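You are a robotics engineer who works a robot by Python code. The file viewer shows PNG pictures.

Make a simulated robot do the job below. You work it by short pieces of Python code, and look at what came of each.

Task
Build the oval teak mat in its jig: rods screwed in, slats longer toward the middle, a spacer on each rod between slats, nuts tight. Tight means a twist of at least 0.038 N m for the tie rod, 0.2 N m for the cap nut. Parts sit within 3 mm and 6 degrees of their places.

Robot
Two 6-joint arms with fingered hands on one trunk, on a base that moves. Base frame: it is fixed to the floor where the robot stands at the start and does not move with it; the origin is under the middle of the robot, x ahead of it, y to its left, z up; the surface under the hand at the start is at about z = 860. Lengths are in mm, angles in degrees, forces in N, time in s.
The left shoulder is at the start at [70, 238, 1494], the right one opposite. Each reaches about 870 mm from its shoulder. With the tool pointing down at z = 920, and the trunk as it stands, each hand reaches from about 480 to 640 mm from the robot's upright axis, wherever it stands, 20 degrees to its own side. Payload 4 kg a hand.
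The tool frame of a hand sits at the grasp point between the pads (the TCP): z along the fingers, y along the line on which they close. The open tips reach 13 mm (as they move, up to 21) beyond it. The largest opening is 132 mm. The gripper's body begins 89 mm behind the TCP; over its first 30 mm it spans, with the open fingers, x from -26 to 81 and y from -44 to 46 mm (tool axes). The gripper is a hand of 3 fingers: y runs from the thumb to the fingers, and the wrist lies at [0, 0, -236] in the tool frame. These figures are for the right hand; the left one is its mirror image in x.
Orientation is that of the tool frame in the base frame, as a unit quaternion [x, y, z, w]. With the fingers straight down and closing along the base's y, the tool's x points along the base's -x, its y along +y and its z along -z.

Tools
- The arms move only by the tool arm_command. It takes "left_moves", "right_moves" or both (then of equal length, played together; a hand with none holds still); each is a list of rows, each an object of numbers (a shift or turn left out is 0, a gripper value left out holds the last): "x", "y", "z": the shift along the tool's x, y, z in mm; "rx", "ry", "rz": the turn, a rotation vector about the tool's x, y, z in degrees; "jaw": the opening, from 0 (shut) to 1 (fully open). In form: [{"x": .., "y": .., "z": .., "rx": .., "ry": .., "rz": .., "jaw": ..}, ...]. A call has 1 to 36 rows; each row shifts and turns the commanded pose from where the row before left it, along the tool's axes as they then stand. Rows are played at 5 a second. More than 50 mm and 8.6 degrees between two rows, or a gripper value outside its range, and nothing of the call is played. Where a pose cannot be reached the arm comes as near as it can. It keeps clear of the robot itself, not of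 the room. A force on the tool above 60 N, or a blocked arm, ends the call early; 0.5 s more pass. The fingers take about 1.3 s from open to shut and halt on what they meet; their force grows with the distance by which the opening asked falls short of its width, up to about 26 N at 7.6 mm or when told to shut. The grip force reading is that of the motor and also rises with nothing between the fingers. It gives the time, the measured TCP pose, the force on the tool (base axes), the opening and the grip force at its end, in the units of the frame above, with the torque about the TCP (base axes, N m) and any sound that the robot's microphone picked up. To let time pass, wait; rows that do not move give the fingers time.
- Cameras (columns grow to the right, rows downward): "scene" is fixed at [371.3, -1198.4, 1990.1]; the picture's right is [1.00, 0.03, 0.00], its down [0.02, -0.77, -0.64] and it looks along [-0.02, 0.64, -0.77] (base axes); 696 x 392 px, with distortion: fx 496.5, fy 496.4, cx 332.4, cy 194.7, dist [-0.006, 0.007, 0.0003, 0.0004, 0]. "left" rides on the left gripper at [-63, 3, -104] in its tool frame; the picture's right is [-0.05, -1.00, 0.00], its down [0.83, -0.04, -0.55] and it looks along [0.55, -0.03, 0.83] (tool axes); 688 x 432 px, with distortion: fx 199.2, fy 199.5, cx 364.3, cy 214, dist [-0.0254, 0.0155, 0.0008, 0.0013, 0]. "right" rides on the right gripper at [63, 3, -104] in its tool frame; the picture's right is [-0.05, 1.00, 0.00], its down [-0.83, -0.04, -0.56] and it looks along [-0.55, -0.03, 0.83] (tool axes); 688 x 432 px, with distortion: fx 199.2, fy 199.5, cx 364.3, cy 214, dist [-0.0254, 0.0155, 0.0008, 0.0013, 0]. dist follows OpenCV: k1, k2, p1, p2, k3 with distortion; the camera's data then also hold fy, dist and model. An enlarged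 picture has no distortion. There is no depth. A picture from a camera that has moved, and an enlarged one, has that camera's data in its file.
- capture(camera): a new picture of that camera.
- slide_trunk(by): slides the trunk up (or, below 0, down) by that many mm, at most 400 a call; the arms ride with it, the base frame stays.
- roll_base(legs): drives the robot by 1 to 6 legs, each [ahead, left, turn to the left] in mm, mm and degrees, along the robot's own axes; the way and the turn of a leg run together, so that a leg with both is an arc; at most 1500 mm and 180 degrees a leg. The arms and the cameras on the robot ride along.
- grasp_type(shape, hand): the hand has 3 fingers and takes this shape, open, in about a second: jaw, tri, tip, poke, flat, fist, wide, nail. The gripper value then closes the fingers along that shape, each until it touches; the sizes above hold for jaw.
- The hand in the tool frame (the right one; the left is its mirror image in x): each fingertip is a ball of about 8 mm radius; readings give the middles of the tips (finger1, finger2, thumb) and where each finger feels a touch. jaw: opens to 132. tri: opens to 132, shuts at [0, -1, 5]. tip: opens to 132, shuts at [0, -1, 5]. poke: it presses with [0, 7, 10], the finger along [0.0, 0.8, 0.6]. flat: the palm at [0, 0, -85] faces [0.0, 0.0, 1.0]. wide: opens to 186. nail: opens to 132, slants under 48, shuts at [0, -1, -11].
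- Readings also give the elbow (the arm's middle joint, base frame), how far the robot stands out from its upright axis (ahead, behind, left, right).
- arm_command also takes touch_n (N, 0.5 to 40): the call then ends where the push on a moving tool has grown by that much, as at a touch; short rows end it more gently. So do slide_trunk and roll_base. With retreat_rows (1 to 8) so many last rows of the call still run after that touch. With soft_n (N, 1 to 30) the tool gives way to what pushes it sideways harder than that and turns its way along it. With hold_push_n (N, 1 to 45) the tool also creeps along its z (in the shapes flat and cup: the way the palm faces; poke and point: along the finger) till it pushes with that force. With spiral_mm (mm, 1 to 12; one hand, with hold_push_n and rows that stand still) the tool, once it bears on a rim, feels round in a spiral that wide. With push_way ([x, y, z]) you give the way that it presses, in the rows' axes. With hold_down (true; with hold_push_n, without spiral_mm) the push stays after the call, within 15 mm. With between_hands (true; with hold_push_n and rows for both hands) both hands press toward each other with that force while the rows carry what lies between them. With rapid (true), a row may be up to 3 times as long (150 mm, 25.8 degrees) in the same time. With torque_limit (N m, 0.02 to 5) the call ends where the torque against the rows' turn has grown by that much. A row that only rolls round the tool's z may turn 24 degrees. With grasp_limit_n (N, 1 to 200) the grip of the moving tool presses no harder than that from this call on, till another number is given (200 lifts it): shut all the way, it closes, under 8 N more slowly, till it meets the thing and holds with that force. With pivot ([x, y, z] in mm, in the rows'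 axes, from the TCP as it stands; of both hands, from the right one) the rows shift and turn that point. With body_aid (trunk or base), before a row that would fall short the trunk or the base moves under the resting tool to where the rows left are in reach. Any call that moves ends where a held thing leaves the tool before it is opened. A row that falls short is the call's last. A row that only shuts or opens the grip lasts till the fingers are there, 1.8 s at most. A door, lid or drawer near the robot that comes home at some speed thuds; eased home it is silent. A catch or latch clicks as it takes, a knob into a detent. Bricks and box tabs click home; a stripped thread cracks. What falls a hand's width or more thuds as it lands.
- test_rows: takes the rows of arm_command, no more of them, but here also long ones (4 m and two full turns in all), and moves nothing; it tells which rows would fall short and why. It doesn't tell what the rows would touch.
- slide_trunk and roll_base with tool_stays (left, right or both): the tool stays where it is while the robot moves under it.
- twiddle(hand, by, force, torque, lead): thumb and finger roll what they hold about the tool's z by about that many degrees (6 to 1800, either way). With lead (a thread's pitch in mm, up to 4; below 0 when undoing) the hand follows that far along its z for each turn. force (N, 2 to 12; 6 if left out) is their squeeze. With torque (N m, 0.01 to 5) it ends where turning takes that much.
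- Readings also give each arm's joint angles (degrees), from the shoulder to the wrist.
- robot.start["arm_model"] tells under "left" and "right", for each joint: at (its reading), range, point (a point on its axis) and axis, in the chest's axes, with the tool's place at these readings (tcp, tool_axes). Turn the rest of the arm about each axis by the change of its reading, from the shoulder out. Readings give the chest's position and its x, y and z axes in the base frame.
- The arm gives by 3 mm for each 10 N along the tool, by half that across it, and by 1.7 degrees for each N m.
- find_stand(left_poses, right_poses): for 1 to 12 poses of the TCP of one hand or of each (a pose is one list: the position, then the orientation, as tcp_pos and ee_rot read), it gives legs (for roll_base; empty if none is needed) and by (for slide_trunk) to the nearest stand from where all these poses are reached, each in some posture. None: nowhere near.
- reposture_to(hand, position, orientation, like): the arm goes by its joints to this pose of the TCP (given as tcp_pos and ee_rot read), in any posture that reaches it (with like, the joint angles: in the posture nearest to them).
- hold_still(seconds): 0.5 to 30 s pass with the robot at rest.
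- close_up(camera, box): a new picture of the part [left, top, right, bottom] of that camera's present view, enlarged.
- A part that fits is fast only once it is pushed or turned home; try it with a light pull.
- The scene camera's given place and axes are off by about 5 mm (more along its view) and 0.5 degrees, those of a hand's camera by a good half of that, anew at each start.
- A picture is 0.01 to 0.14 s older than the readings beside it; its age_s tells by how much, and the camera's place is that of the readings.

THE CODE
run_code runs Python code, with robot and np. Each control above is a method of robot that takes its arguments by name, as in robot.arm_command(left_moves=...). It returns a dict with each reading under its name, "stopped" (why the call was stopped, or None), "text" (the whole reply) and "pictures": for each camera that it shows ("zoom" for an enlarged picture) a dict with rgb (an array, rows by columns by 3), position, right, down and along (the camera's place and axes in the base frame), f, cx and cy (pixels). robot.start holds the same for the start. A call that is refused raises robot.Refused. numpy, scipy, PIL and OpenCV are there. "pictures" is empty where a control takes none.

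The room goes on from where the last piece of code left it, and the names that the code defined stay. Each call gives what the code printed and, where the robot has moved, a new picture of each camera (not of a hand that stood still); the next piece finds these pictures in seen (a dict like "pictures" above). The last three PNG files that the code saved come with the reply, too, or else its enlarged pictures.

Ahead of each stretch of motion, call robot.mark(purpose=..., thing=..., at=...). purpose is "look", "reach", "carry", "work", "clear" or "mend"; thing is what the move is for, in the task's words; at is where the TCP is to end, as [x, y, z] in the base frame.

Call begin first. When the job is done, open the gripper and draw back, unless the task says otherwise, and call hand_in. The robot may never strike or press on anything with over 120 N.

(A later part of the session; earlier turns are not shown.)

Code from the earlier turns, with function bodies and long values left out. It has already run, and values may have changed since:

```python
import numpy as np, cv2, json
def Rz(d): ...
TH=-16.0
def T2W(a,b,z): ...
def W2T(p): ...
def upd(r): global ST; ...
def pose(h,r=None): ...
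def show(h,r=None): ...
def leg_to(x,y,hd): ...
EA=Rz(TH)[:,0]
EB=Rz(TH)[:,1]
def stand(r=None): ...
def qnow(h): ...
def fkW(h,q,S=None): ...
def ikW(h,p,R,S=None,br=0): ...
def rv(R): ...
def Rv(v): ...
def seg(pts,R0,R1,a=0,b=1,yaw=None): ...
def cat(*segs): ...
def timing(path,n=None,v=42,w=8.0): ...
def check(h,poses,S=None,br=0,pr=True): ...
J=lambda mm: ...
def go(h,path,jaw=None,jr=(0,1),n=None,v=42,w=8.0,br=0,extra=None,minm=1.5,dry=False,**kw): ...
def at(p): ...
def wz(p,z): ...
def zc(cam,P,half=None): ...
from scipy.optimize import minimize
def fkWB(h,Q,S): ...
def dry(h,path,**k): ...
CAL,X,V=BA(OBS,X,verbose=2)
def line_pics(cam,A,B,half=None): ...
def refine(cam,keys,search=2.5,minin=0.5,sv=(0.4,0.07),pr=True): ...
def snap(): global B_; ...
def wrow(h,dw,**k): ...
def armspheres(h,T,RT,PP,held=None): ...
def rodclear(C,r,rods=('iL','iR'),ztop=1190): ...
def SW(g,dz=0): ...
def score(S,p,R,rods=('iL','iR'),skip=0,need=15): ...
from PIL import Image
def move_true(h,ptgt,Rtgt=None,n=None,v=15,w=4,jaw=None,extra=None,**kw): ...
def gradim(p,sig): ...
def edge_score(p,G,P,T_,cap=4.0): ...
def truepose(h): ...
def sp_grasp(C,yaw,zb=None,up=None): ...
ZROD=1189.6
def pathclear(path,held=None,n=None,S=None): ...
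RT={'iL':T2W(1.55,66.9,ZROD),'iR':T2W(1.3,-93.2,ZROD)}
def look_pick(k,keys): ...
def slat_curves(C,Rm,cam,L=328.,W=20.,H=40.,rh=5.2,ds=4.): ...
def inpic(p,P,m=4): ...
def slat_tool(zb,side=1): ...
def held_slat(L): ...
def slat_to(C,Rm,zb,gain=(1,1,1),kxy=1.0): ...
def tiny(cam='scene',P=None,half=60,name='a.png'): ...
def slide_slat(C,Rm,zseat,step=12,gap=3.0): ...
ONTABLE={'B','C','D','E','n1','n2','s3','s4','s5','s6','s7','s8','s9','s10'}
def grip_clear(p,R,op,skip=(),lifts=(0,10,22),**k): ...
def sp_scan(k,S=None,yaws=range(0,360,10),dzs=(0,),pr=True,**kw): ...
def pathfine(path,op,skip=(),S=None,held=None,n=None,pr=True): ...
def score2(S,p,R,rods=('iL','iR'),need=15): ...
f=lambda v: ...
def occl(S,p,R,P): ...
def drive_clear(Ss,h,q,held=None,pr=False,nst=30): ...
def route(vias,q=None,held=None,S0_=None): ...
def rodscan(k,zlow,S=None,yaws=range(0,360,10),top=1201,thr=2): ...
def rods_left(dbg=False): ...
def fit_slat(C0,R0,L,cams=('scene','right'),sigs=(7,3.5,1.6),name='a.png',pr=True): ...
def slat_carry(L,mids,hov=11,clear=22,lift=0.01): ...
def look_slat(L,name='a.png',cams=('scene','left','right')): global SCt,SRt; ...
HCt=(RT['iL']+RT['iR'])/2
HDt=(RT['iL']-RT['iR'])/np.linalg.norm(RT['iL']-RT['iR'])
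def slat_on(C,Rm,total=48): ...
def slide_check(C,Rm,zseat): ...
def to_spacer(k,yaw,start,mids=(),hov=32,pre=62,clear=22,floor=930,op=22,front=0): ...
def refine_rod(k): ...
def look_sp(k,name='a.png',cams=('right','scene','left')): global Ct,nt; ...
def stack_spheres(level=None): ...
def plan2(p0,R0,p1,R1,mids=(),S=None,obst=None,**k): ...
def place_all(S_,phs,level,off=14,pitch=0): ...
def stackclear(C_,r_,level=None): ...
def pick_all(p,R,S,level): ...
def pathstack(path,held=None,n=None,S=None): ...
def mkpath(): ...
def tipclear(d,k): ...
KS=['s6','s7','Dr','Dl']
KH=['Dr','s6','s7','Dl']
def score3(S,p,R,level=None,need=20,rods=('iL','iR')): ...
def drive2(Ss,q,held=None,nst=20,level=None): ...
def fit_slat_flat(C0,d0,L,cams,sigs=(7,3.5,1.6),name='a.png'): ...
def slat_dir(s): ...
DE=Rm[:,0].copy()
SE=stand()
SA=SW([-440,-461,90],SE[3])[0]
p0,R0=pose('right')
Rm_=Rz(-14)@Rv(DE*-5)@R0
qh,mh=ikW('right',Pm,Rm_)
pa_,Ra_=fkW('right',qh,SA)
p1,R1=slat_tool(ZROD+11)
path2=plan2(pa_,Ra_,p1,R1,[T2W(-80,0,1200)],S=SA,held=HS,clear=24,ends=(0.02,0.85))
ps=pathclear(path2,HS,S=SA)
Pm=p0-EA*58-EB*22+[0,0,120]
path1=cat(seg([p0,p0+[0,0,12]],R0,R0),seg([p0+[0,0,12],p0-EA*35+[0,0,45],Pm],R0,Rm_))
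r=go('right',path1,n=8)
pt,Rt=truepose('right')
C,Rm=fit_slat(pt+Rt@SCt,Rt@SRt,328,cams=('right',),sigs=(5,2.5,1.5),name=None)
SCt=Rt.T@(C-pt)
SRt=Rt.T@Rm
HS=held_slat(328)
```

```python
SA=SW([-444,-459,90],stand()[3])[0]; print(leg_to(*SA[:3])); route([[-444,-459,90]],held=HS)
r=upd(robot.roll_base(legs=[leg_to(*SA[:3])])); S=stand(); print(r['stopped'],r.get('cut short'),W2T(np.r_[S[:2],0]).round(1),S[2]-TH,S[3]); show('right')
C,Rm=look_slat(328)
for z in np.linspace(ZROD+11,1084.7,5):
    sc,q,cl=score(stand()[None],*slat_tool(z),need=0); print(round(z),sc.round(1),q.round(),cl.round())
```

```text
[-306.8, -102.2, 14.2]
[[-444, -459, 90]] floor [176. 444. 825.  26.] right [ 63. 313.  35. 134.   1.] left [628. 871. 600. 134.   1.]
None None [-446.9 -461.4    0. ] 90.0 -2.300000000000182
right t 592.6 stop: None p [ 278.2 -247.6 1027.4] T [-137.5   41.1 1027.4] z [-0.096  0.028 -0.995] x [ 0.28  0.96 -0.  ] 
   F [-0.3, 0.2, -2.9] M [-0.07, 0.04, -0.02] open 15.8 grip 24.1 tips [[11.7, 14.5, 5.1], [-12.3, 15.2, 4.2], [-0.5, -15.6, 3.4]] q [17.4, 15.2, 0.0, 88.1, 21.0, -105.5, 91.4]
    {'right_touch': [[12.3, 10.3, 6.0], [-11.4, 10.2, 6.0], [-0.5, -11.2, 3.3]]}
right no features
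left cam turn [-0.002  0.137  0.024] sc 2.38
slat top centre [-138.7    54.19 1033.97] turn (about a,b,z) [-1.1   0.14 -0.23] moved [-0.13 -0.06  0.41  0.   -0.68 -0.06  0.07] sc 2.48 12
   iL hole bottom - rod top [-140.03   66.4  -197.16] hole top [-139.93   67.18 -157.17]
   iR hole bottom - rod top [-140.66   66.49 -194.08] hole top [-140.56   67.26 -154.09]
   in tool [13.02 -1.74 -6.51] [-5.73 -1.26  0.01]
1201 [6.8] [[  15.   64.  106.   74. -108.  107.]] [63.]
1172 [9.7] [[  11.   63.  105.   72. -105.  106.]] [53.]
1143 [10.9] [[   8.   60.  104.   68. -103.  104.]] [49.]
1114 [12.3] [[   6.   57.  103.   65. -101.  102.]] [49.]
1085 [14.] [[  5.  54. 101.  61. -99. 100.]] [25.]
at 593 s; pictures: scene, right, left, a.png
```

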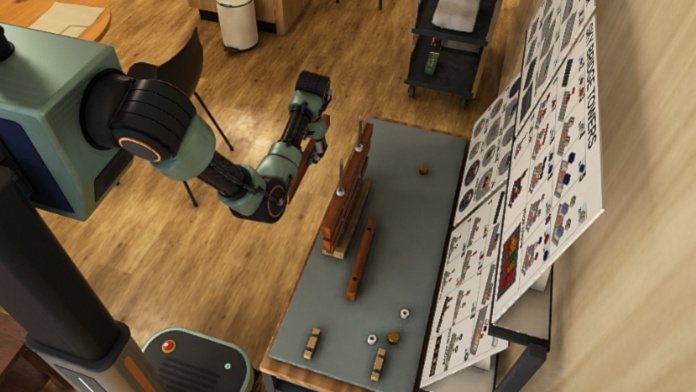

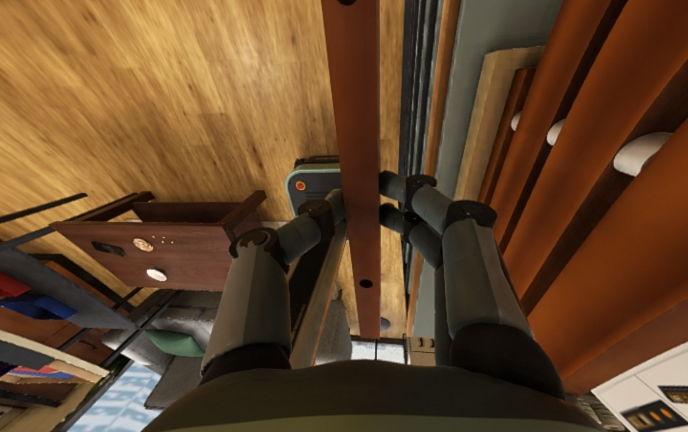

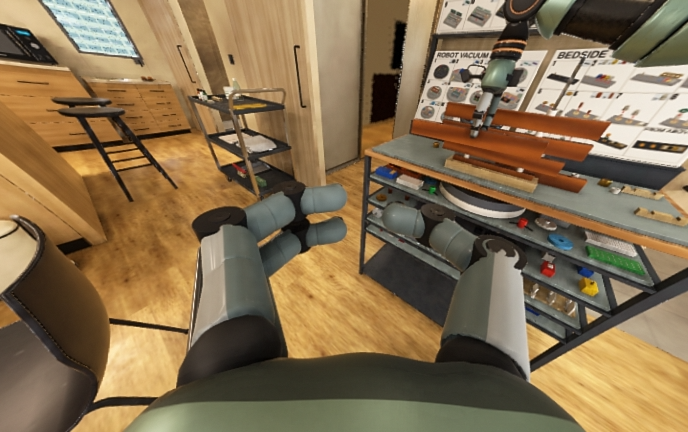

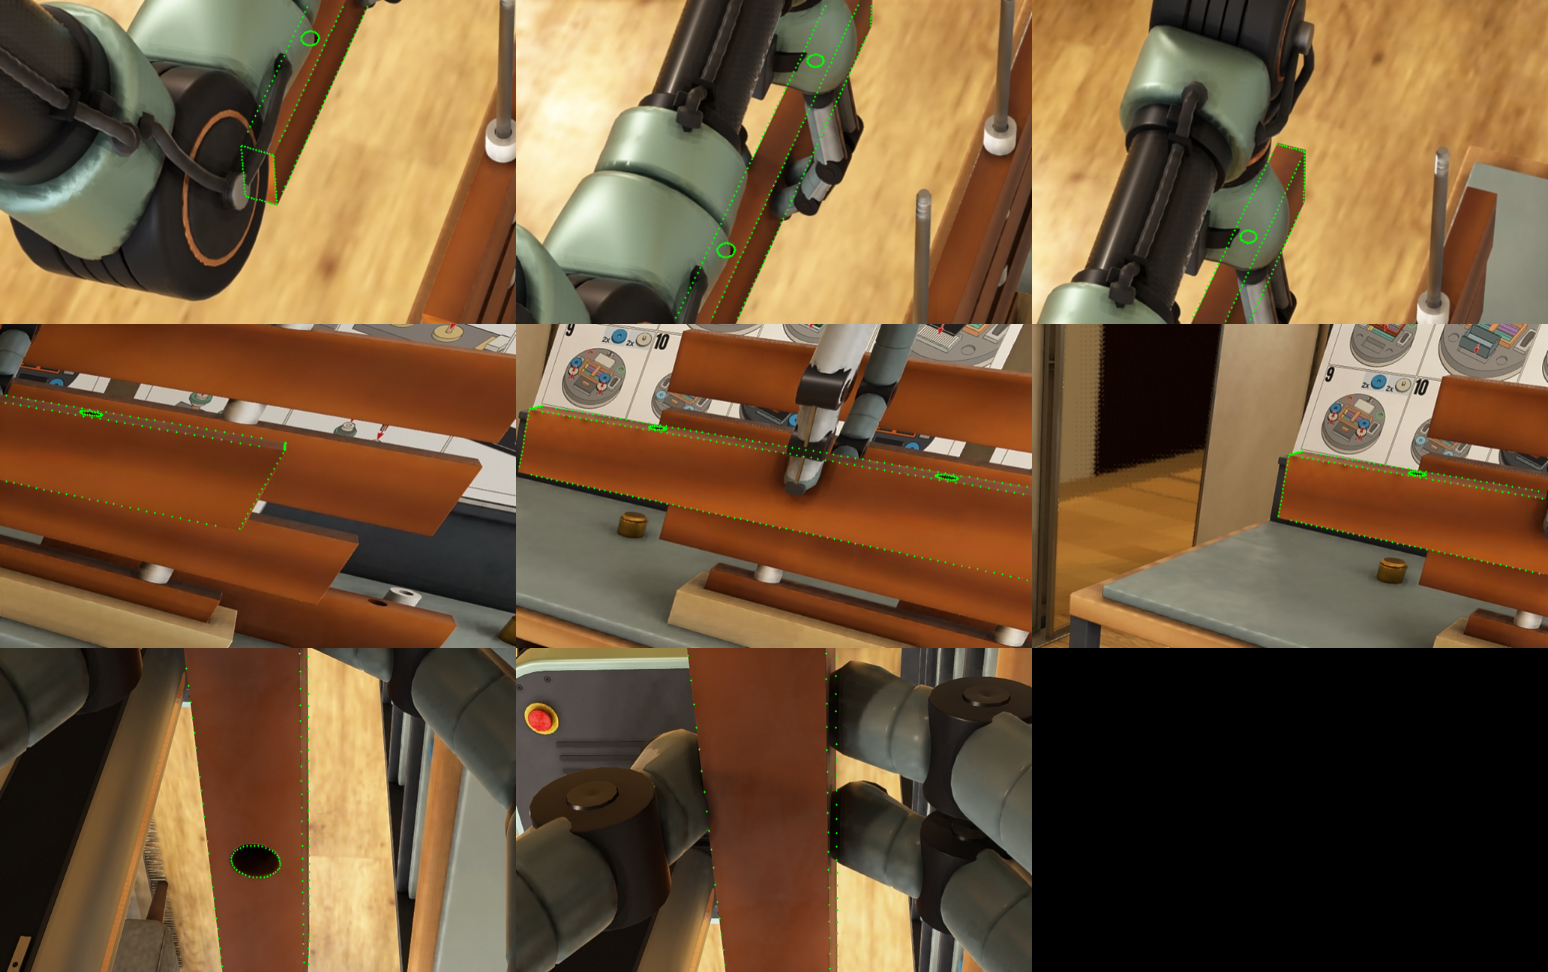

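```python
path=slat_carry(328,[T2W(-85,5,1200)],clear=26)
ps=timing(path,v=32); HS=held_slat(328); q,m=check('right',ps); C_,r_=armspheres('right',*fkWB('right',q,stand()),HS); d=rodclear(C_,r_).min(1); print(d.round()); pathstack(path,HS)
if d[:-3].min()>18:
    go('right',path,v=32,extra=[{}])
    C,Rm=look_slat(328)
```

```text
plan len 321 rot 20 floor 99.0 back 231 obst 28.8 zmax 1267 m 5.0 cost 7.6
   plan len 321 rot 20 floor 99.0 back 231 obst 28.8 zmax 1267 m 5.0 cost 7.6
right 10 rows; min margin 5.0 at 4 [  13.   43.  113.   51. -110.  109.] max joint step 10.2 end [  15.   64.  106.   74. -108.  107.]
rod clear [63. 53. 47. 44. 47. 40. 36. 37. 16.  5.]
tcp [[-131, 39, 1042], [-103, 20, 1104], [-76, 6, 1176], [-47, -11, 1246], [-3, -25, 1245]]
every row is in reach
back [362. 357. 333. 291. 256. 239. 228. 221. 221. 221.]
[([-134.0, 1010.0], [-133.0, 1007.0]), ([-122.0, 1033.0], [-120.0, 1040.0]), ([-107.0, 1061.0], [-102.0, 1082.0]), ([-93.0, 1091.0], [-86.0, 1125.0]), ([-79.0, 1124.0], [-74.0, 1165.0]), ([-65.0, 1160.0], [-61.0, 1200.0]), ([-50.0, 1199.0], [-46.0, 1229.0]), ([-24.0, 1227.0], [-18.0, 1239.0]), ([-6.0, 1211.0], [-3.0, 1214.0]), ([1.0, 1201.0], [2.0, 1201.0])]
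right 13 rows; min margin 5.0 at 6 [  14.   45.  113.   54. -110.  110.] max joint step 7.5 end [  15.   64.  106.   74. -108.  107.]
[65. 57. 50. 46. 44. 44. 46. 39. 35. 40. 29. 13.  5.]
stack clear [ 56.  51.  56.  70.  78. 100. 130. 152. 136. 125.]
right 13 rows; min margin 5.0 at 6 [  14.   45.  113.   54. -110.  110.] max joint step 7.5 end [  15.   64.  106.   74. -108.  107.]
right t 596.4 stop: None p [ 394.5 -348.4 1233.4] T [   2.1  -23.7 1233.4] z [-0.092  0.049 -0.995] x [0.277 0.961 0.021] 
   F [0.3, 0.6, -2.0] M [-0.02, -0.04, 0.02] open 15.7 grip 24.1 tips [[11.7, 14.5, 5.1], [-12.3, 15.2, 4.2], [-0.5, -15.6, 3.4]] q [15.5, 63.3, 0.0, 106.0, 73.8, -109.2, 107.4]
    {'right_touch': [[12.1, 9.5, 6.4], [-12.5, 9.9, 5.0], [0.3, -10.1, 2.8]], "right joints allow a turn about the tool's z of": [60.0, -280.0]}
   err [-0.5  2.2 -0.3] [-0.03  0.09  0.04]
right [('Dl', [-1.9, -0.2])] -> [ 0.57 -0.02 -0.13  0.01  0.17  0.04] res 0.3
left cam turn [0.071 0.01  0.051] sc 2.99
slat top centre [   1.48  -10.12 1240.49] turn (about a,b,z) [0.09 0.34 0.25] moved [ 1.37 -0.11  0.9   0.17 -0.05  0.17 -0.82] sc 2.43 13
   iL hole bottom - rod top [-0.66  2.94 11.01] hole top [-0.42  2.88 51.01]
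   iR hole bottom - rod top [ 0.03  2.99 10.76] hole top [ 0.27  2.93 50.76]
   in tool [14.41 -1.72 -7.39] [-5.39 -1.24 -0.08]
at 596 s; pictures: scene, right, a.png
```

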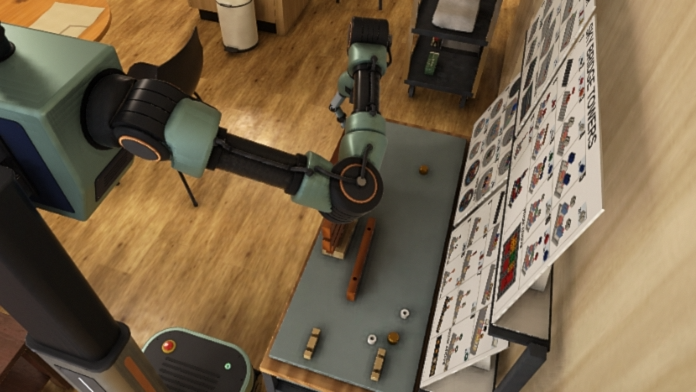

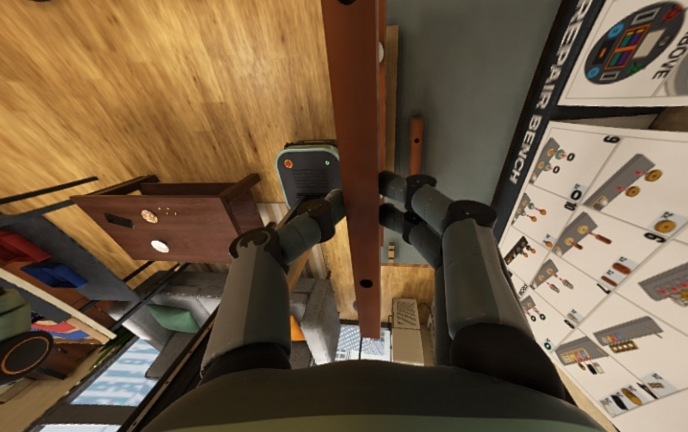

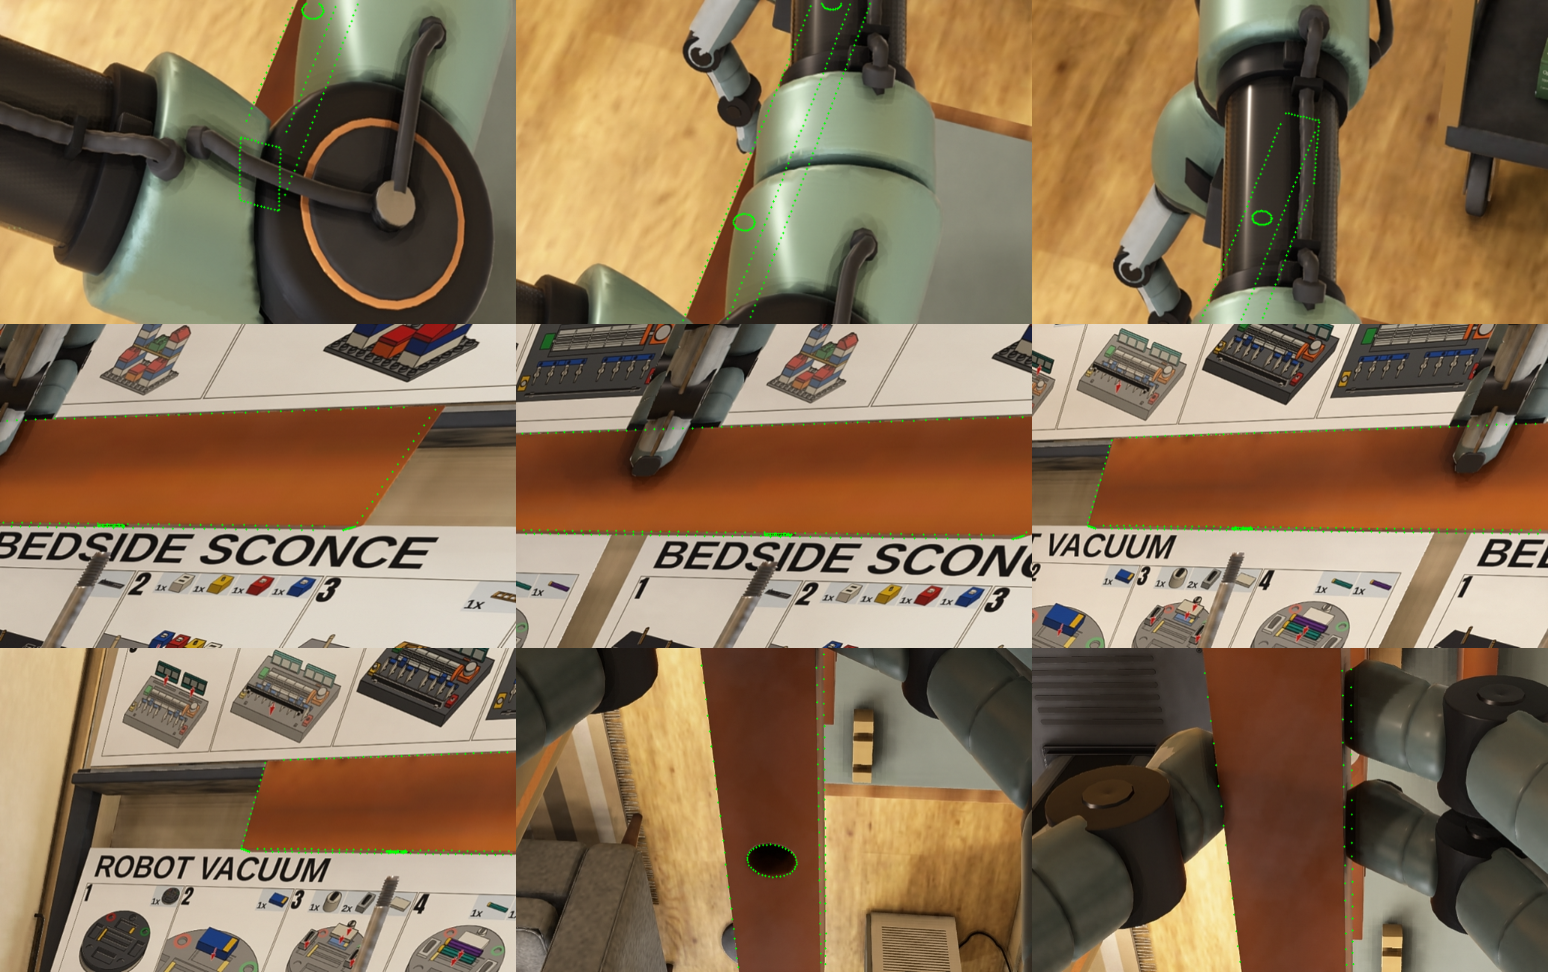

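```python
def slat_left(C0,R0,L):
    ps=line_pics('left',C0-R0[:,0]*L/2-R0[:,2]*20,C0+R0[:,0]*L/2-R0[:,2]*20,None); z=np.zeros(4); mk=lambda z:(C0+EB*z[0]+[0,0,z[1]],Rv(EA*z[2]*0.5)@R0)
    for s in(5,2.5,1.5):
        GG=[gradim(p,s) for p in ps]; Cc,Rc=mk(z); base=[]
        for p in ps:
            P,T_=slat_curves(Cc,Rc,p['position'],L); Pl=(P-Cc)@Rc; k=inpic(p,P,10)&~((np.abs(np.abs(Pl[:,0])-80)<6)&(np.abs(Pl[:,1])<6)); Tl=T_[k]@Rc; base.append((Pl[k],Tl,np.where(np.abs(Tl[:,2])>0.9,4,1)))
        def f(z):
            C,Rm=mk(z); return -sum((edge_score(p,G,C+(b[0]*[1+z[3]/L*2,1,1])@Rm.T,b[1]@Rm.T)*b[2]).sum() for p,G,b in zip(ps,GG,base) if len(b[0]))/sum(b[2].sum() for b in base)
        o=minimize(f,z,method='Nelder-Mead',options=dict(xatol=.01,fatol=1e-5,maxfev=700,initial_simplex=z+np.vstack([np.zeros(4),0.25*s*np.eye(4)]))); z=o.x
    print('front view: db,dz,pitch*2,half length',z.round(2),'sc %.2f'%-o.fun); return mk(z)
def look_slat2(L):
    global SCt,SRt
    snap(); refine('scene',KS,pr=False); refine('right',KH,pr=True); rods_left(); pt,Rt=truepose('right')
    C,Rm=fit_slat(pt+Rt@SCt,Rt@SRt,L,cams=('right',),sigs=(3,1.5),name=None); SCt=Rt.T@(C-pt); SRt=Rt.T@Rm
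    C,Rm=slat_left(C,Rm,L); s=np.sign(Rm[:,0]@HDt)
    for k,x in(('iL',80*s),('iR',-80*s)): print('  ',k,'hole bottom - rod top',(Rz(-TH)@(C+Rm@[x,0,-40]-RT[k])).round(2),'hole top',(Rz(-TH)@(C+Rm@[x,0,0]-RT[k])).round(2))
    Image.fromarray(np.hstack([cv2.resize(zc(c,P_,h)['rgb'],(688,400)) for c,P_,h in(('left',RT['iL'],25),('left',RT['iR'],25))])).save('a.png'); return C,Rm
SCt=np.array([13.1,-1.75,-6.2]); C,Rm=look_slat2(328)
```

```text
right [('Dl', [-1.9, -0.2])] -> [ 0.57 -0.02 -0.13  0.01  0.17  0.04] res 0.3
left cam turn [0.071 0.01  0.052] sc 2.99
slat top centre [   1.25  -11.29 1239.18] turn (about a,b,z) [-0.12  0.2   0.26] moved [ 0.12  0.07 -0.1  -0.07  0.41  0.02 -0.  ] sc 2.90 6
front view: db,dz,pitch*2,half length [-0.29  1.45  0.27  0.77] sc 3.06
   iL hole bottom - rod top [-0.8   1.43 11.06] hole top [-0.66  1.42 51.06]
   iR hole bottom - rod top [-0.08  1.48 11.01] hole top [ 0.06  1.47 51.01]
at 596 s; pictures: a.png
```

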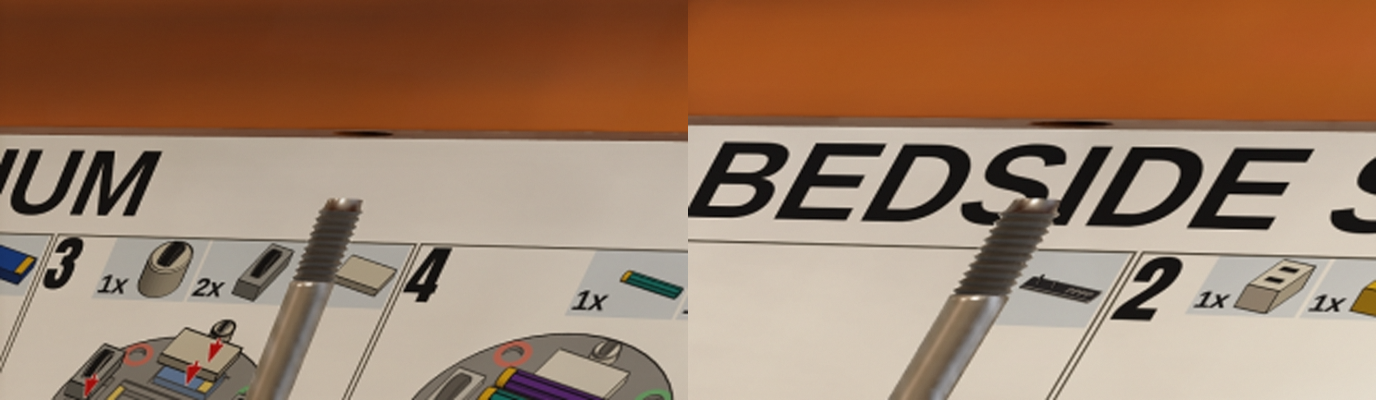

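```python
p1,R1=slat_to(C,Rm,ZROD+3.5,gain=(0.7,0.5,0.7),kxy=0.75); print(ikW('right',p1,R1))
move_true('right',p1,R1,n=3,extra=[{}])
C,Rm=look_slat2(328)
```

```text
(array([  13.64451273,   63.67041546,  105.78247556,   73.50806467, -107.42926953,  106.89759926]), np.float64(7.570730474634701))
right 3 rows; min margin 6.6 at 0 [  15.   64.  106.   74. -108.  107.] max joint step 0.7 end [  14.   64.  106.   74. -107.  107.]
right t 597.3 stop: None p [ 394.9 -351.2 1225.5] T [   3.3  -26.3 1225.5] z [-0.092  0.049 -0.995] x [0.277 0.961 0.021] 
   F [0.3, 0.1, -1.8] M [-0.01, 0.0, 0.01] open 15.7 grip 24.5 tips [[11.7, 14.5, 5.1], [-12.3, 15.2, 4.2], [-0.5, -15.6, 3.4]] q [13.8, 63.8, 0.0, 106.3, 73.9, -107.5, 107.3]
    {'right_touch': [[12.6, 10.0, 6.0], [-12.3, 10.2, 5.5], [-0.5, -11.4, 2.9]], "right joints allow a turn about the tool's z of": [60.0, -280.0]}
right [('Dl', [-1.5, 0.8])] -> [ 0.5   0.27 -0.02 -0.06  0.12  0.05] res 0.3
left cam turn [ 0.086 -0.004  0.073] sc 2.97
slat top centre [   1.89  -13.05 1231.71] turn (about a,b,z) [-0.1   0.35  0.23] moved [-0.03 -0.01  0.01  0.02 -0.08 -0.04  0.1 ] sc 2.88 6
front view: db,dz,pitch*2,half length [-0.53  1.03  0.35  0.88] sc 3.06
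   iL hole bottom - rod top [-0.22 -0.53  3.24] hole top [ 0.02 -0.58 43.24]
   iR hole bottom - rod top [ 0.42 -0.48  3.03] hole top [ 0.66 -0.53 43.03]
at 597 s; pictures: scene, right, a.png
```

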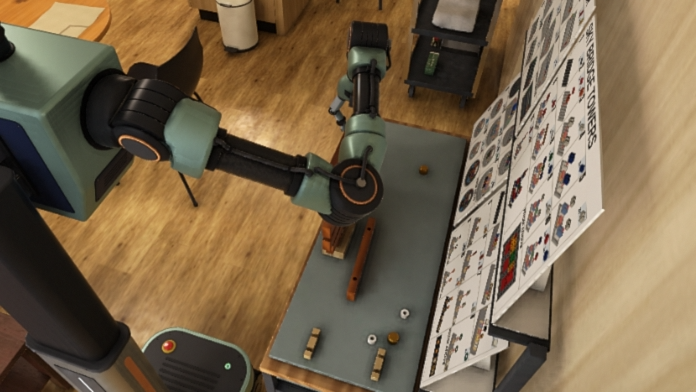

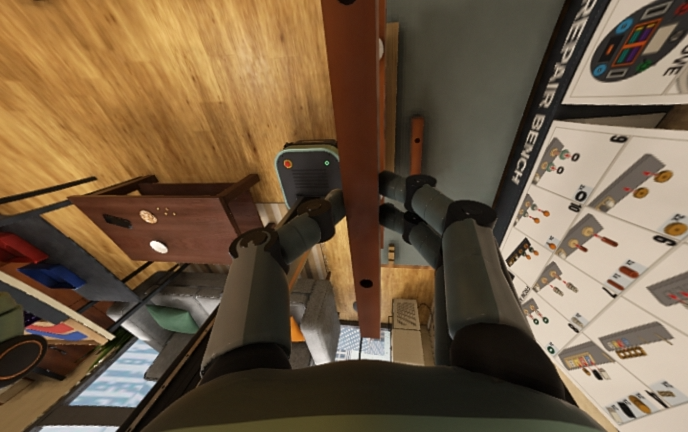

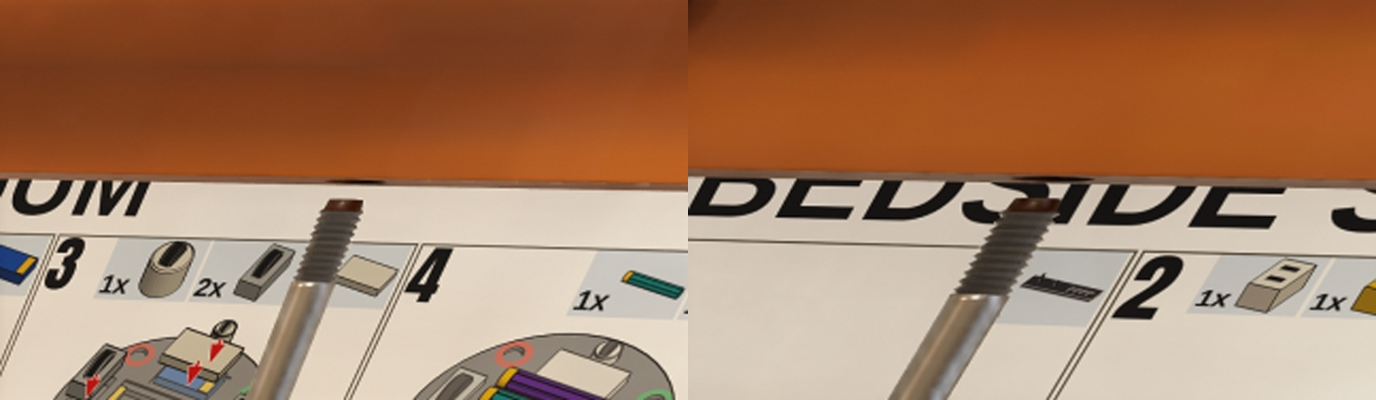

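```python
ok=slat_on(C,Rm,50)
C,Rm=look_slat2(328)
if ok and C[2]<ZROD-3 and slide_check(C,Rm,1084.7)>4:
    slide_slat(C,Rm,1084.7,gap=2.5)
    C,Rm=look_slat2(328)
    tiny('left',wz(HCt,1080),80)
```

```text
right 12 rows; min margin 7.6 at 0 [  14.   64.  106.   74. -107.  107.] max joint step 0.6 end [   9.   60.  104.   68. -103.  104.]
right t 600.2 stop: None p [ 392.6 -349.  1174.8] T [   0.5  -24.8 1174.8] z [-0.082  0.043 -0.996] x [0.284 0.959 0.018] 
   F [-0.6, 0.4, -2.1] M [-0.03, 0.02, 0.01] open 15.8 grip 23.7 tips [[11.7, 14.5, 5.1], [-12.3, 15.2, 4.2], [0.5, -16.9, 3.4]] q [8.9, 59.7, 0.0, 104.9, 67.6, -103.5, 105.2]
    {'right_touch': [[12.2, 9.5, 6.2], [-12.3, 10.2, 4.8], [-0.4, -10.8, 3.2]], "right joints allow a turn about the tool's z of": [60.0, -270.0]}
right [('Dl', [-0.9, -1.6])] -> [ 0.33 -0.54 -0.25  0.14  0.08 -0.  ] res 0.3
left cam turn [0.072 0.01  0.054] sc 2.71
slat top centre [   0.55  -12.94 1181.72] turn (about a,b,z) [-0.1  -0.44 -0.37] moved [-0.06  0.15  0.33 -0.13  0.35 -0.27  0.16] sc 2.77 6
front view: db,dz,pitch*2,half length [ 0.54  0.56 -0.17  0.81] sc 3.50
   iL hole bottom - rod top [ -0.16   0.47 -47.56] hole top [-0.47  0.6  -7.57]
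   iR hole bottom - rod top [ -1.21   0.52 -47.06] hole top [-1.52  0.65 -7.07]
right 9 rows; min margin 10.8 at 0 [   8.   60.  105.   68. -103.  105.] max joint step 0.9 end [  5.  55. 101.  61. -99. 100.]
[48. 48. 48. 48. 48. 45. 39. 34. 28.] [ 2  2  2  2  2 12 12 12 12]
right 8 rows; min margin 11.0 at 0 [   8.   60.  105.   68. -102.  105.] max joint step 1.2 end [  5.  55. 101.  61. -99. 100.]
right t 602.3 stop: None p [ 394.3 -351.6 1121. ] T [   2.8  -26.9 1121. ] z [-0.082  0.043 -0.996] x [0.287 0.958 0.018] 
   F [0.8, 0.7, -1.2] M [-0.03, 0.04, -0.02] open 15.8 grip 24.0 tips [[11.7, 14.5, 5.1], [-12.3, 15.2, 4.2], [0.5, -16.9, 3.4]] q [5.0, 54.4, 0.0, 101.7, 60.8, -99.4, 101.1]
    {'left_mean force': [-0.22, 0.21, -0.15], 'right_mean force': [0.41, 0.17, -1.44], 'right_touch': [[11.5, 10.3, 5.8], [-12.6, 9.2, 5.3], [-0.5, -10.5, 2.9]], "right joints allow a turn about the tool's z of": [70.0, -270.0]}
right [('Dl', [-0.9, 0.1])] -> [ 0.42  0.08 -0.09 -0.01  0.07  0.02] res 0.2
left cam turn [0.083 0.003 0.067] sc 2.36
slat top centre [   1.58  -13.36 1126.14] turn (about a,b,z) [-0.49 -0.22 -0.38] moved [ 0.17  0.05 -0.35  0.08  0.4   0.09  0.02] sc 2.71 6
front view: db,dz,pitch*2,half length [-0.33  1.31  0.4   0.62] sc 3.35
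   iL hole bottom - rod top [   0.72   -0.9  -102.55] hole top [  0.57  -0.7  -62.55]
   iR hole bottom - rod top [  -0.36   -0.84 -101.75] hole top [ -0.51  -0.64 -61.75]
at 602 s; pictures: scene, right, a.png
```

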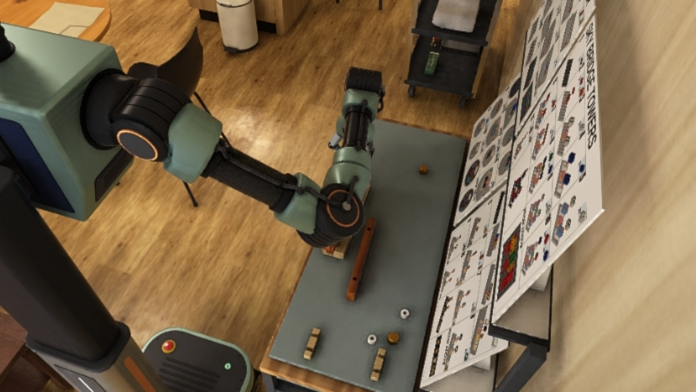

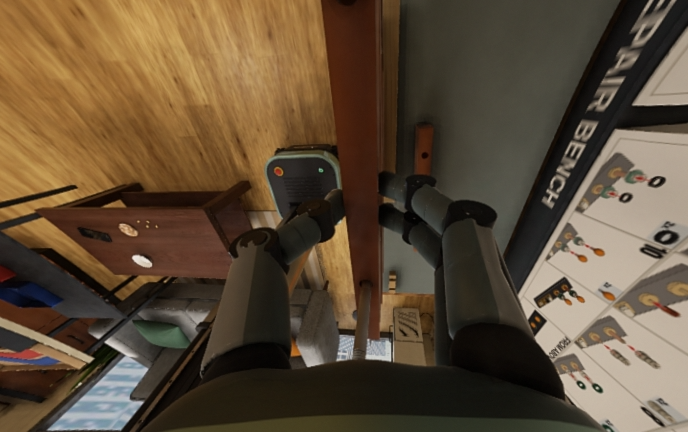

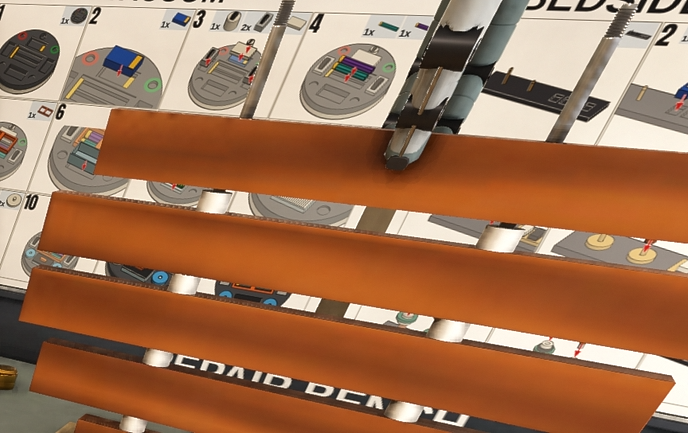

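```python
r=upd(robot.arm_command(right_moves=[wrow('right',EB*0.6+[0,0,-2.4]),wrow('right',[0,0,-1.6]),{},{}])); show('right')
robot.mark(purpose='clear',thing='slat',at=at(pose('right')[0]+[0,0,45]))
r=upd(robot.arm_command(right_moves=[{'jaw':J(28)}])); show('right'); LEVEL=4
sp_scan('s6',yaws=range(110,220,10))
rodscan('iL',1124,top=1201,yaws=range(185,220,5),thr=3)
path,pg=to_spacer('s6',192,np.array([0,0,46.]),op=26,front=0,mids=[T2W(130,-60,1130)],clear=24); pathstack(path)
tiny('left',wz(HCt,1080),80)
```

```text
right t 603.5 stop: None p [ 394.  -348.8 1117.5] T [   1.8  -24.3 1117.5] z [-0.083  0.048 -0.995] x [0.284 0.959 0.022] 
   F [-0.7, 1.1, -0.6] M [0.0, 0.01, 0.0] open 16.4 grip 24.0 tips [[11.7, 14.5, 5.1], [-12.4, 14.0, 4.8], [0.5, -16.9, 3.4]] q [5.4, 53.5, 0.0, 101.2, 59.9, -99.7, 100.6]
    {'left_mean force': [-0.17, -0.16, 0.1], 'right_mean force': [0.22, -0.08, -1.78], 'right_touch': [[11.3, 9.6, 5.9], [-12.2, 9.8, 5.0], [-1.0, -11.1, 2.8]], "right joints allow a turn about the tool's z of": [70.0, -270.0]}
right t 604.6 stop: None p [ 393.8 -348.7 1117.4] T [   1.5  -24.2 1117.4] z [-0.092  0.046 -0.995] x [0.284 0.959 0.018] 
   F [0.3, 0.7, 1.0] M [0.02, -0.03, 0.02] open 26.7 grip 0.1 tips [[11.9, 22.0, 5.4], [-12.8, 20.9, 5.5], [-0.6, -23.1, 4.7]] q [5.6, 53.4, 0.0, 100.7, 60.4, -99.8, 100.3]
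    {'left_mean force': [0.14, -0.1, -0.09], 'right_mean force': [0.03, -0.06, -0.04], "right joints allow a turn about the tool's z of": [70.0, -270.0]}
110 clear 22.6 back [13.3]
120 clear 27.3 back [12.6]
130 clear 26.2 n2 [11.7]
140 clear 21.2 n2 [10.8]
150 clear 17.6 n2 [9.9]
160 clear 16.0 n2 [9.1]
170 clear 16.5 n2 [8.4]
180 clear 19.3 n2 [7.8]
190 clear 24.3 n2 [7.5]
200 clear 29.4 back [7.5]
210 clear 21.4 back [7.7]
   iL 190 4.5 [  22.   38.  109.   23. -110.  -24.] occl [37.]
   iL 195 6.9 [  20.   40.  109.   27. -108.  -27.] occl [30.]
   iL 200 9.5 [  19.   42.  109.   31. -106.  -30.] occl [23.]
   iL 205 12.2 [  18.   45.  110.   35. -103.  -33.] occl [16.]
   iL 210 14.9 [  17.   47.  109.   39. -100.  -36.] occl [10.]
   iL 215 16.2 [ 16.  50. 109.  43. -97. -40.] occl [3.]
   plan len 414 rot 136 floor 19.2 back 52 obst 23.6 zmax 1163 m -99.0 cost 522.1
right 21 rows; min margin -99.0 at 7 [-31.  83. 105.  49. -68.  82.] max joint step 114.1 end [-60.  71.  82.  31. -12.   6.]
rod clear [ 37.  51.  36.  27.  36.  49.  55.  55.  47.  33.  35.  59.  81. 106. 134. 156. 168. 181. 191. 208. 208.]
tcp [[2, -24, 1134], [44, -35, 1155], [105, -61, 1125], [142, -88, 1093], [165, -116, 1062], [183, -145, 1038], [198, -174, 1021], [211, -201, 1005], [220, -227, 984], [225, -251, 956], [225, -254, 921]]
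stack:3 stack:14 stack:26 stack:20 stack:29 stack:37 stack:41 stack:47 stack:57 stack:66 stack:60 stack:52 stack:47 stack:45 stack:45 stack:46 stack:48 stack:51 stack:54 stack:59 stack:66 back:73 back:67 back:60 back:55 back:49 back:43 back:38 back:36 back:36
right hand would fall short: row 8, 9, 10, 11, 12, 13, 14, 15, 16, 17, 18, 19 (row 8: the arm can't take that pose from this posture; short by 21.0 mm and 6.0 degrees; another posture of the arm reaches the last pose; with body_aid the robot looks for a place from which the rows are in reach)
Traceback (most recent call last):
  File "code269", line 6, in <module>
    path,pg=to_spacer('s6',192,np.array([0,0,46.]),op=26,front=0,mids=[T2W(130,-60,1130)],clear=24); pathstack(path)
            ~~~~~~~~~^^^^^^^^^^^^^^^^^^^^^^^^^^^^^^^^^^^^^^^^^^^^^^^^^^^^^^^^^^^^^^^^^^^^^^^^^^^^^^
  File "code201", line 4, in to_spacer
    ps=pathclear(path); pathfine(path,op,(k,)); assert dry('right',path); return path,pg
                                                       ~~~^^^^^^^^^^^^^^
AssertionError
at 605 s; pictures: scene, right
```

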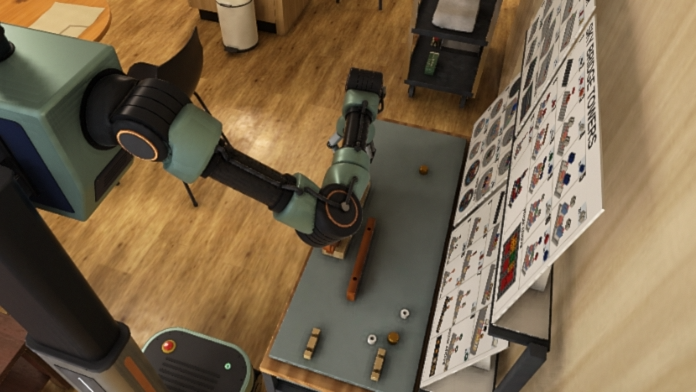

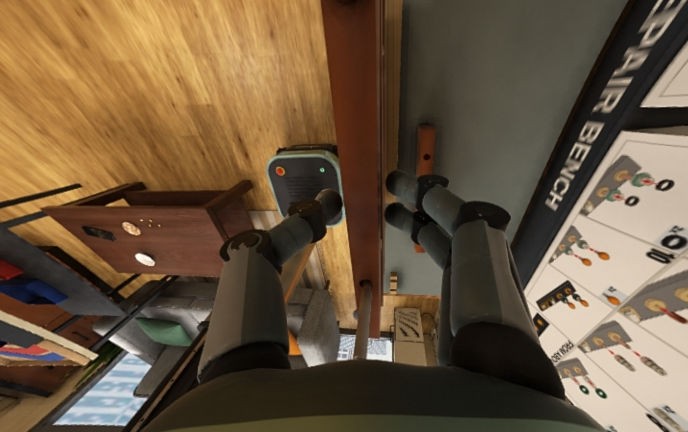

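```python
SA=stand()
for dpsi in(-10,-13.5,-16):
    SB=SA+[0,0,dpsi,0]; print('dpsi',dpsi)
    for k in('iL','iR'):
        o='iL' if k=='iR' else 'iR'
        print(k,[(y,round(min(score2(SB[None],*sp_grasp(RT[k],y,z),rods=(o,),need=8)[0] for z in np.linspace(1201,1124,4)),1),int(occl(SB[None],*sp_grasp(RT[k],y,1201),RT[k])[0])) for y in range(190,230,5)])
SB=SA+[0,0,-13.5,0]
for k,ys in(('s6',(130,160,190,200)),('s7',(130,140,150,160))):
    for y in ys:
        p,R=sp_grasp(X[k],y); print(k,y,np.round(grip_clear(p,R,22,(k,))[0],1),[ikW('right',p+[0,0,l],R,SB)[1].round(1) for l in(0,30,60,100)],ikW('right',p,R,SB)[0].round())
```

```text
dpsi -10
iL [(190, np.float64(3.7), 76), (195, np.float64(4.5), 69), (200, np.float64(5.3), 62), (205, np.float64(6.2), 54), (210, np.float64(7.0), 47), (215, np.float64(7.9), 39), (220, np.float64(8.8), 32), (225, np.float64(9.6), 24)]
iR [(190, np.float64(3.5), 21), (195, np.float64(8.9), 12), (200, np.float64(11.0), 3), (205, np.float64(8.6), -7), (210, np.float64(4.4), -20), (215, np.float64(-4.0), -28), (220, np.float64(-99.0), -35), (225, np.float64(-99.0), -25)]
dpsi -13.5
iL [(190, np.float64(5.4), 84), (195, np.float64(5.9), 77), (200, np.float64(6.4), 70), (205, np.float64(6.9), 63), (210, np.float64(7.4), 55), (215, np.float64(7.9), 48), (220, np.float64(8.4), 40), (225, np.float64(8.9), 33)]
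iR [(190, np.float64(-3.7), 47), (195, np.float64(-0.5), 38), (200, np.float64(3.0), 30), (205, np.float64(7.0), 21), (210, np.float64(11.2), 12), (215, np.float64(14.2), 4), (220, np.float64(13.7), -3), (225, np.float64(11.9), -10)]
dpsi -16
iL [(190, np.float64(6.9), 89), (195, np.float64(7.2), 82), (200, np.float64(7.5), 75), (205, np.float64(7.9), 68), (210, np.float64(8.2), 61), (215, np.float64(8.5), 53), (220, np.float64(8.8), 46), (225, np.float64(9.0), 38)]
iR [(190, np.float64(-5.7), 59), (195, np.float64(-3.6), 50), (200, np.float64(-1.2), 42), (205, np.float64(1.6), 33), (210, np.float64(4.5), 24), (215, np.float64(7.6), 16), (220, np.float64(10.7), 8), (225, np.float64(13.6), 0)]
s6 130 26.2 [np.float64(22.3), np.float64(20.3), np.float64(18.1), np.float64(14.4)] [ -6.  37.  72.  15. -66.  17.]
s6 160 16.0 [np.float64(19.7), np.float64(17.1), np.float64(14.0), np.float64(8.5)] [-15.  43.  77.  23. -51.  -9.]
s6 190 24.3 [np.float64(17.1), np.float64(14.1), np.float64(10.2), np.float64(1.4)] [-20.  48.  74.  44. -37. -48.]
s6 200 29.4 [np.float64(16.5), np.float64(13.4), np.float64(9.5), np.float64(-0.6)] [-21.  49.  72.  54. -35. -66.]
s7 130 3.4 [np.float64(19.4), np.float64(16.2), np.float64(12.0), np.float64(1.5)] [-29.  43.  91.  16. -64.  32.]
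s7 140 4.8 [np.float64(18.6), np.float64(15.1), np.float64(10.3), np.float64(-99.0)] [-32.  45.  92.  16. -58.  25.]
s7 150 7.4 [np.float64(17.6), np.float64(13.8), np.float64(8.3), np.float64(-99.0)] [-36.  47.  93.  16. -52.  18.]
s7 160 4.9 [np.float64(16.6), np.float64(12.4), np.float64(6.0), np.float64(-99.0)] [-38.  49.  93.  17. -46.  11.]
at 605 s; pictures: none, as the robot has not moved
```

```python
SB=SA+[0,0,-12,0]
for yaw in(125,140,160):
    pg,Rg=sp_grasp(X['s6'],yaw); qh=ikW('right',pg+[0,0,48],Rg,SB)[0]; Ph,Rh=fkW('right',qh,SA); print(yaw,W2T(Ph).round(),qh.round(),drive_clear([SA,SB],'right',qh).round(),drive2([SA,SB],qh))
yaw=135; pg,Rg=sp_grasp(X['s6'],yaw); qh=ikW('right',pg+[0,0,48],Rg,SB)[0]; Ph,Rh=fkW('right',qh,SA)
p0,R0=pose('right'); pa=p0+[0,0,46]
path=cat(seg([p0,pa],R0,R0),plan2(pa,R0,Ph,Rh,[T2W(130,-40,1130)],clear=25,floor=920)); ps=pathclear(path); pathfine(path,27); pathstack(path); dry('right',path)
```

```text
125 [ 167. -123.  937.] [-12.  45.  82.  22. -74.  26.] [ 16.  29.  11. 104.   1.] [16. 11.]
140 [ 168. -122.  937.] [-18.  49.  85.  24. -66.  16.] [ 31.  34.  12. 104.   1.] [31. 12.]
160 [ 168. -121.  937.] [-25.  54.  87.  30. -53.   1.] [ 61.  44.  23. 104.   1.] [61. 23.]
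   plan len 314 rot 82 floor 31.8 back 93 obst 24.9 zmax 1163 m 10.3 cost 10.3
   plan len 314 rot 82 floor 31.8 back 93 obst 24.9 zmax 1163 m 10.3 cost 10.3
right 14 rows; min margin 10.3 at 3 [   7.   61.   95.   66. -102.   81.] max joint step 11.0 end [-16.  48.  84.  24. -69.  20.]
rod clear [37. 50. 42. 28. 27. 35. 49. 64. 68. 52. 37. 30. 26. 24.]
tcp [[2, -24, 1133], [30, -31, 1159], [77, -47, 1127], [109, -66, 1081], [133, -87, 1031], [153, -106, 980], [166, -120, 944]]
stack:3 stack:5 stack:18 stack:28 stack:27 stack:23 stack:20 stack:20 stack:23 stack:26 stack:30 stack:33 stack:35 stack:39 stack:45 stack:51 stack:49 stack:44 stack:41 stack:40 stack:40 stack:40 stack:40 stack:40 stack:40 stack:39 stack:38 stack:37 stack:36 stack:35
stack clear [-6. 25. 25. 28. 25. 33. 43. 46. 40. 40. 40. 39. 20. 11.]
every row is in reach
at 605 s; pictures: scene
```

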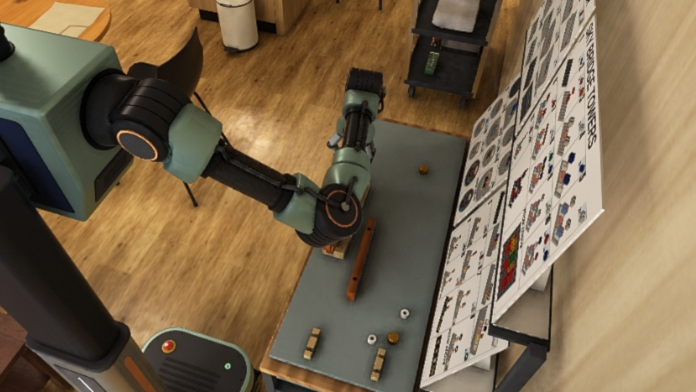

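```python
for yaw,h,db in((160,70,0),(160,70,-20),(170,60,0),(180,55,0),(165,60,-15)):
    pg,Rg=sp_grasp(X['s6'],yaw); qh=ikW('right',pg+[0,0,h]+EB*db,Rg,SB); Ph,Rh=fkW('right',qh[0],SA); print(yaw,h,db,W2T(Ph).round(),qh[0].round(),qh[1].round(1),drive_clear([SA,SB],'right',qh[0]).round(),drive2([SA,SB],qh[0]))
yaw=165; pg,Rg=sp_grasp(X['s6'],yaw); qh=ikW('right',pg+[0,0,60]-EB*8,Rg,SB)[0]; Ph,Rh=fkW('right',qh,SA)
path=cat(seg([p0,pa],R0,R0),plan2(pa,R0,Ph,Rh,[T2W(130,-40,1130)],clear=25,floor=920)); ps=pathclear(path); pathfine(path,27); pathstack(path); dry('right',path)
```

```text
160 70 0 [ 168. -121.  959.] [-29.  60.  92.  33. -54.   6.] 11.2 [ 62.  50.  34. 104.   1.] [62. 34.]
160 70 -20 [ 172. -140.  959.] [-35.  64.  93.  34. -49.  11.] 9.1 [ 80.  50.  40. 104.   1.] [80. 40.]
170 60 0 [ 168. -120.  949.] [-30.  60.  90.  35. -46.  -5.] 11.1 [ 78.  46.  37. 104.   1.] [78. 37.]
180 55 0 [ 168. -119.  944.] [-32.  61.  88.  39. -40. -17.] 10.6 [ 93.  42.  46. 104.   1.] [93. 48.]
165 60 -15 [ 171. -135.  949.] [-33.  61.  91.  33. -47.   3.] 10.4 [ 83.  46.  37. 104.   1.] [83. 37.]
   plan len 312 rot 118 floor 40.9 back 100 obst 24.9 zmax 1163 m 5.6 cost 14.8
   plan len 308 rot 110 floor 38.4 back 100 obst 24.9 zmax 1163 m 7.8 cost 13.7
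right 17 rows; min margin 7.8 at 10 [-17.  66.  91.  57. -72.  25.] max joint step 10.8 end [-31.  60.  90.  33. -49.   1.]
rod clear [37. 51. 46. 31. 26. 30. 41. 56. 66. 54. 46. 41. 43. 51. 63. 72. 77.]
tcp [[2, -24, 1134], [28, -27, 1159], [67, -38, 1136], [97, -52, 1101], [122, -70, 1064], [140, -87, 1029], [155, -104, 995], [166, -120, 964], [170, -128, 949]]
stack:3 stack:9 stack:26 stack:27 stack:23 stack:19 stack:19 stack:22 stack:25 stack:30 stack:34 stack:38 stack:44 stack:51 stack:54 stack:47 stack:41 stack:37 stack:34 stack:34 stack:34 stack:35 stack:36 stack:37 stack:38 stack:39 stack:40 stack:41 stack:42 stack:42
stack clear [-5. 25. 24. 30. 24. 30. 37. 50. 47. 37. 33. 35. 36. 38. 40. 39. 35.]
every row is in reach
at 605 s; pictures: scene
```

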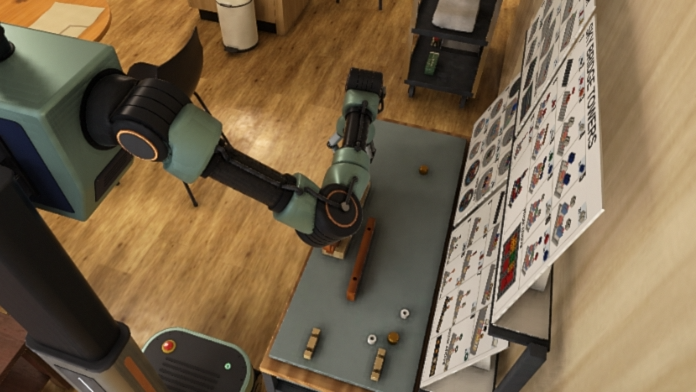

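```python
robot.mark(purpose='reach',thing='spacer',at=at(pg))
r=go('right',path,jaw=(27,22),jr=(0.4,0.45),v=32); assert r['stopped'] is None and abs(pose('right')[0][2]-Ph[2])<5
r=upd(robot.roll_base(legs=[[0,0,-12]])); S=stand(); print(r['stopped'],r.get('cut short'),W2T(np.r_[S[:2],0]).round(1),S[2]-TH,S[3]); show('right')
C=look_pick('s6',['s6','s7']); pt,Rt=truepose('right'); print(W2T(pt),W2T(pg))
for k in('iL','iR'):
    o='iL' if k=='iR' else 'iR'
    print(k,[(y,float(round(min(score2(S[None],*sp_grasp(RT[k],y,z),rods=(o,),need=8)[0] for z in np.linspace(1201,1124,4)),1)),int(occl(S[None],*sp_grasp(RT[k],y,1201),RT[k])[0])) for y in range(190,230,5)])
```

```text
right 18 rows; min margin 7.9 at 11 [-17.  66.  91.  57. -71.  24.] max joint step 10.2 end [-31.  60.  90.  33. -49.   1.]
right t 608.8 stop: None p [ 528.6 -495.1  949.7] T [ 171.5 -127.8  949.7] z [ 0.385  0.137 -0.913] x [-0.923  0.046 -0.382] 
   F [-0.3, 0.4, 0.4] M [0.0, 0.04, -0.04] open 24.5 grip 0.1 tips [[12.5, 18.8, 4.6], [-11.8, 19.6, 4.6], [0.6, -19.8, 3.4]] q [-31.0, 60.0, 0.0, 90.6, 32.9, -48.0, 1.9]
    {"right joints allow a turn about the tool's z of": [170.0, -170.0]}
   err [1.9 0.4 0.4] [ 0.28 -0.06  0.26]
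None None [-447.2 -464.     0. ] 78.2 -2.5
right t 610.2 stop: None p [ 545.3 -640.4  950.2] T [ 227.6 -262.9  950.2] z [ 0.404  0.053 -0.913] x [-0.893  0.24  -0.381] 
   F [-0.1, -0.5, -0.2] M [-0.03, -0.01, -0.01] open 24.5 grip 0.1 tips [[12.5, 18.8, 4.6], [-11.8, 19.6, 4.6], [0.6, -19.8, 3.4]] q [-31.0, 60.1, 0.0, 90.6, 33.0, -48.0, 1.9]
right [('s6', [-0.2, 0.3]), ('s7', [-0.3, 0.5])] -> [-0.3   0.23  0.02  0.    0.   -0.06] res 0.5
s6 [ 221.5  -255.05  884.5 ] [ 0.01 -0.04  9.51  4.71 11.9 ] 3.31
[ 227.75764312 -262.46861344  950.14095597] [ 225.31519031 -255.64751009  889.28635918]
iL [(190, 4.9, 81), (195, 5.5, 74), (200, 6.1, 67), (205, 6.8, 59), (210, 7.4, 52), (215, 8.1, 44), (220, 8.7, 37), (225, 9.3, 29)]
iR [(190, -1.2, 38), (195, 2.7, 31), (200, 7.1, 23), (205, 12.0, 14), (210, 13.1, 6), (215, 11.0, 0), (220, 8.5, -7), (225, 6.0, -12)]
at 610 s; pictures: scene, right, left, a.png
```

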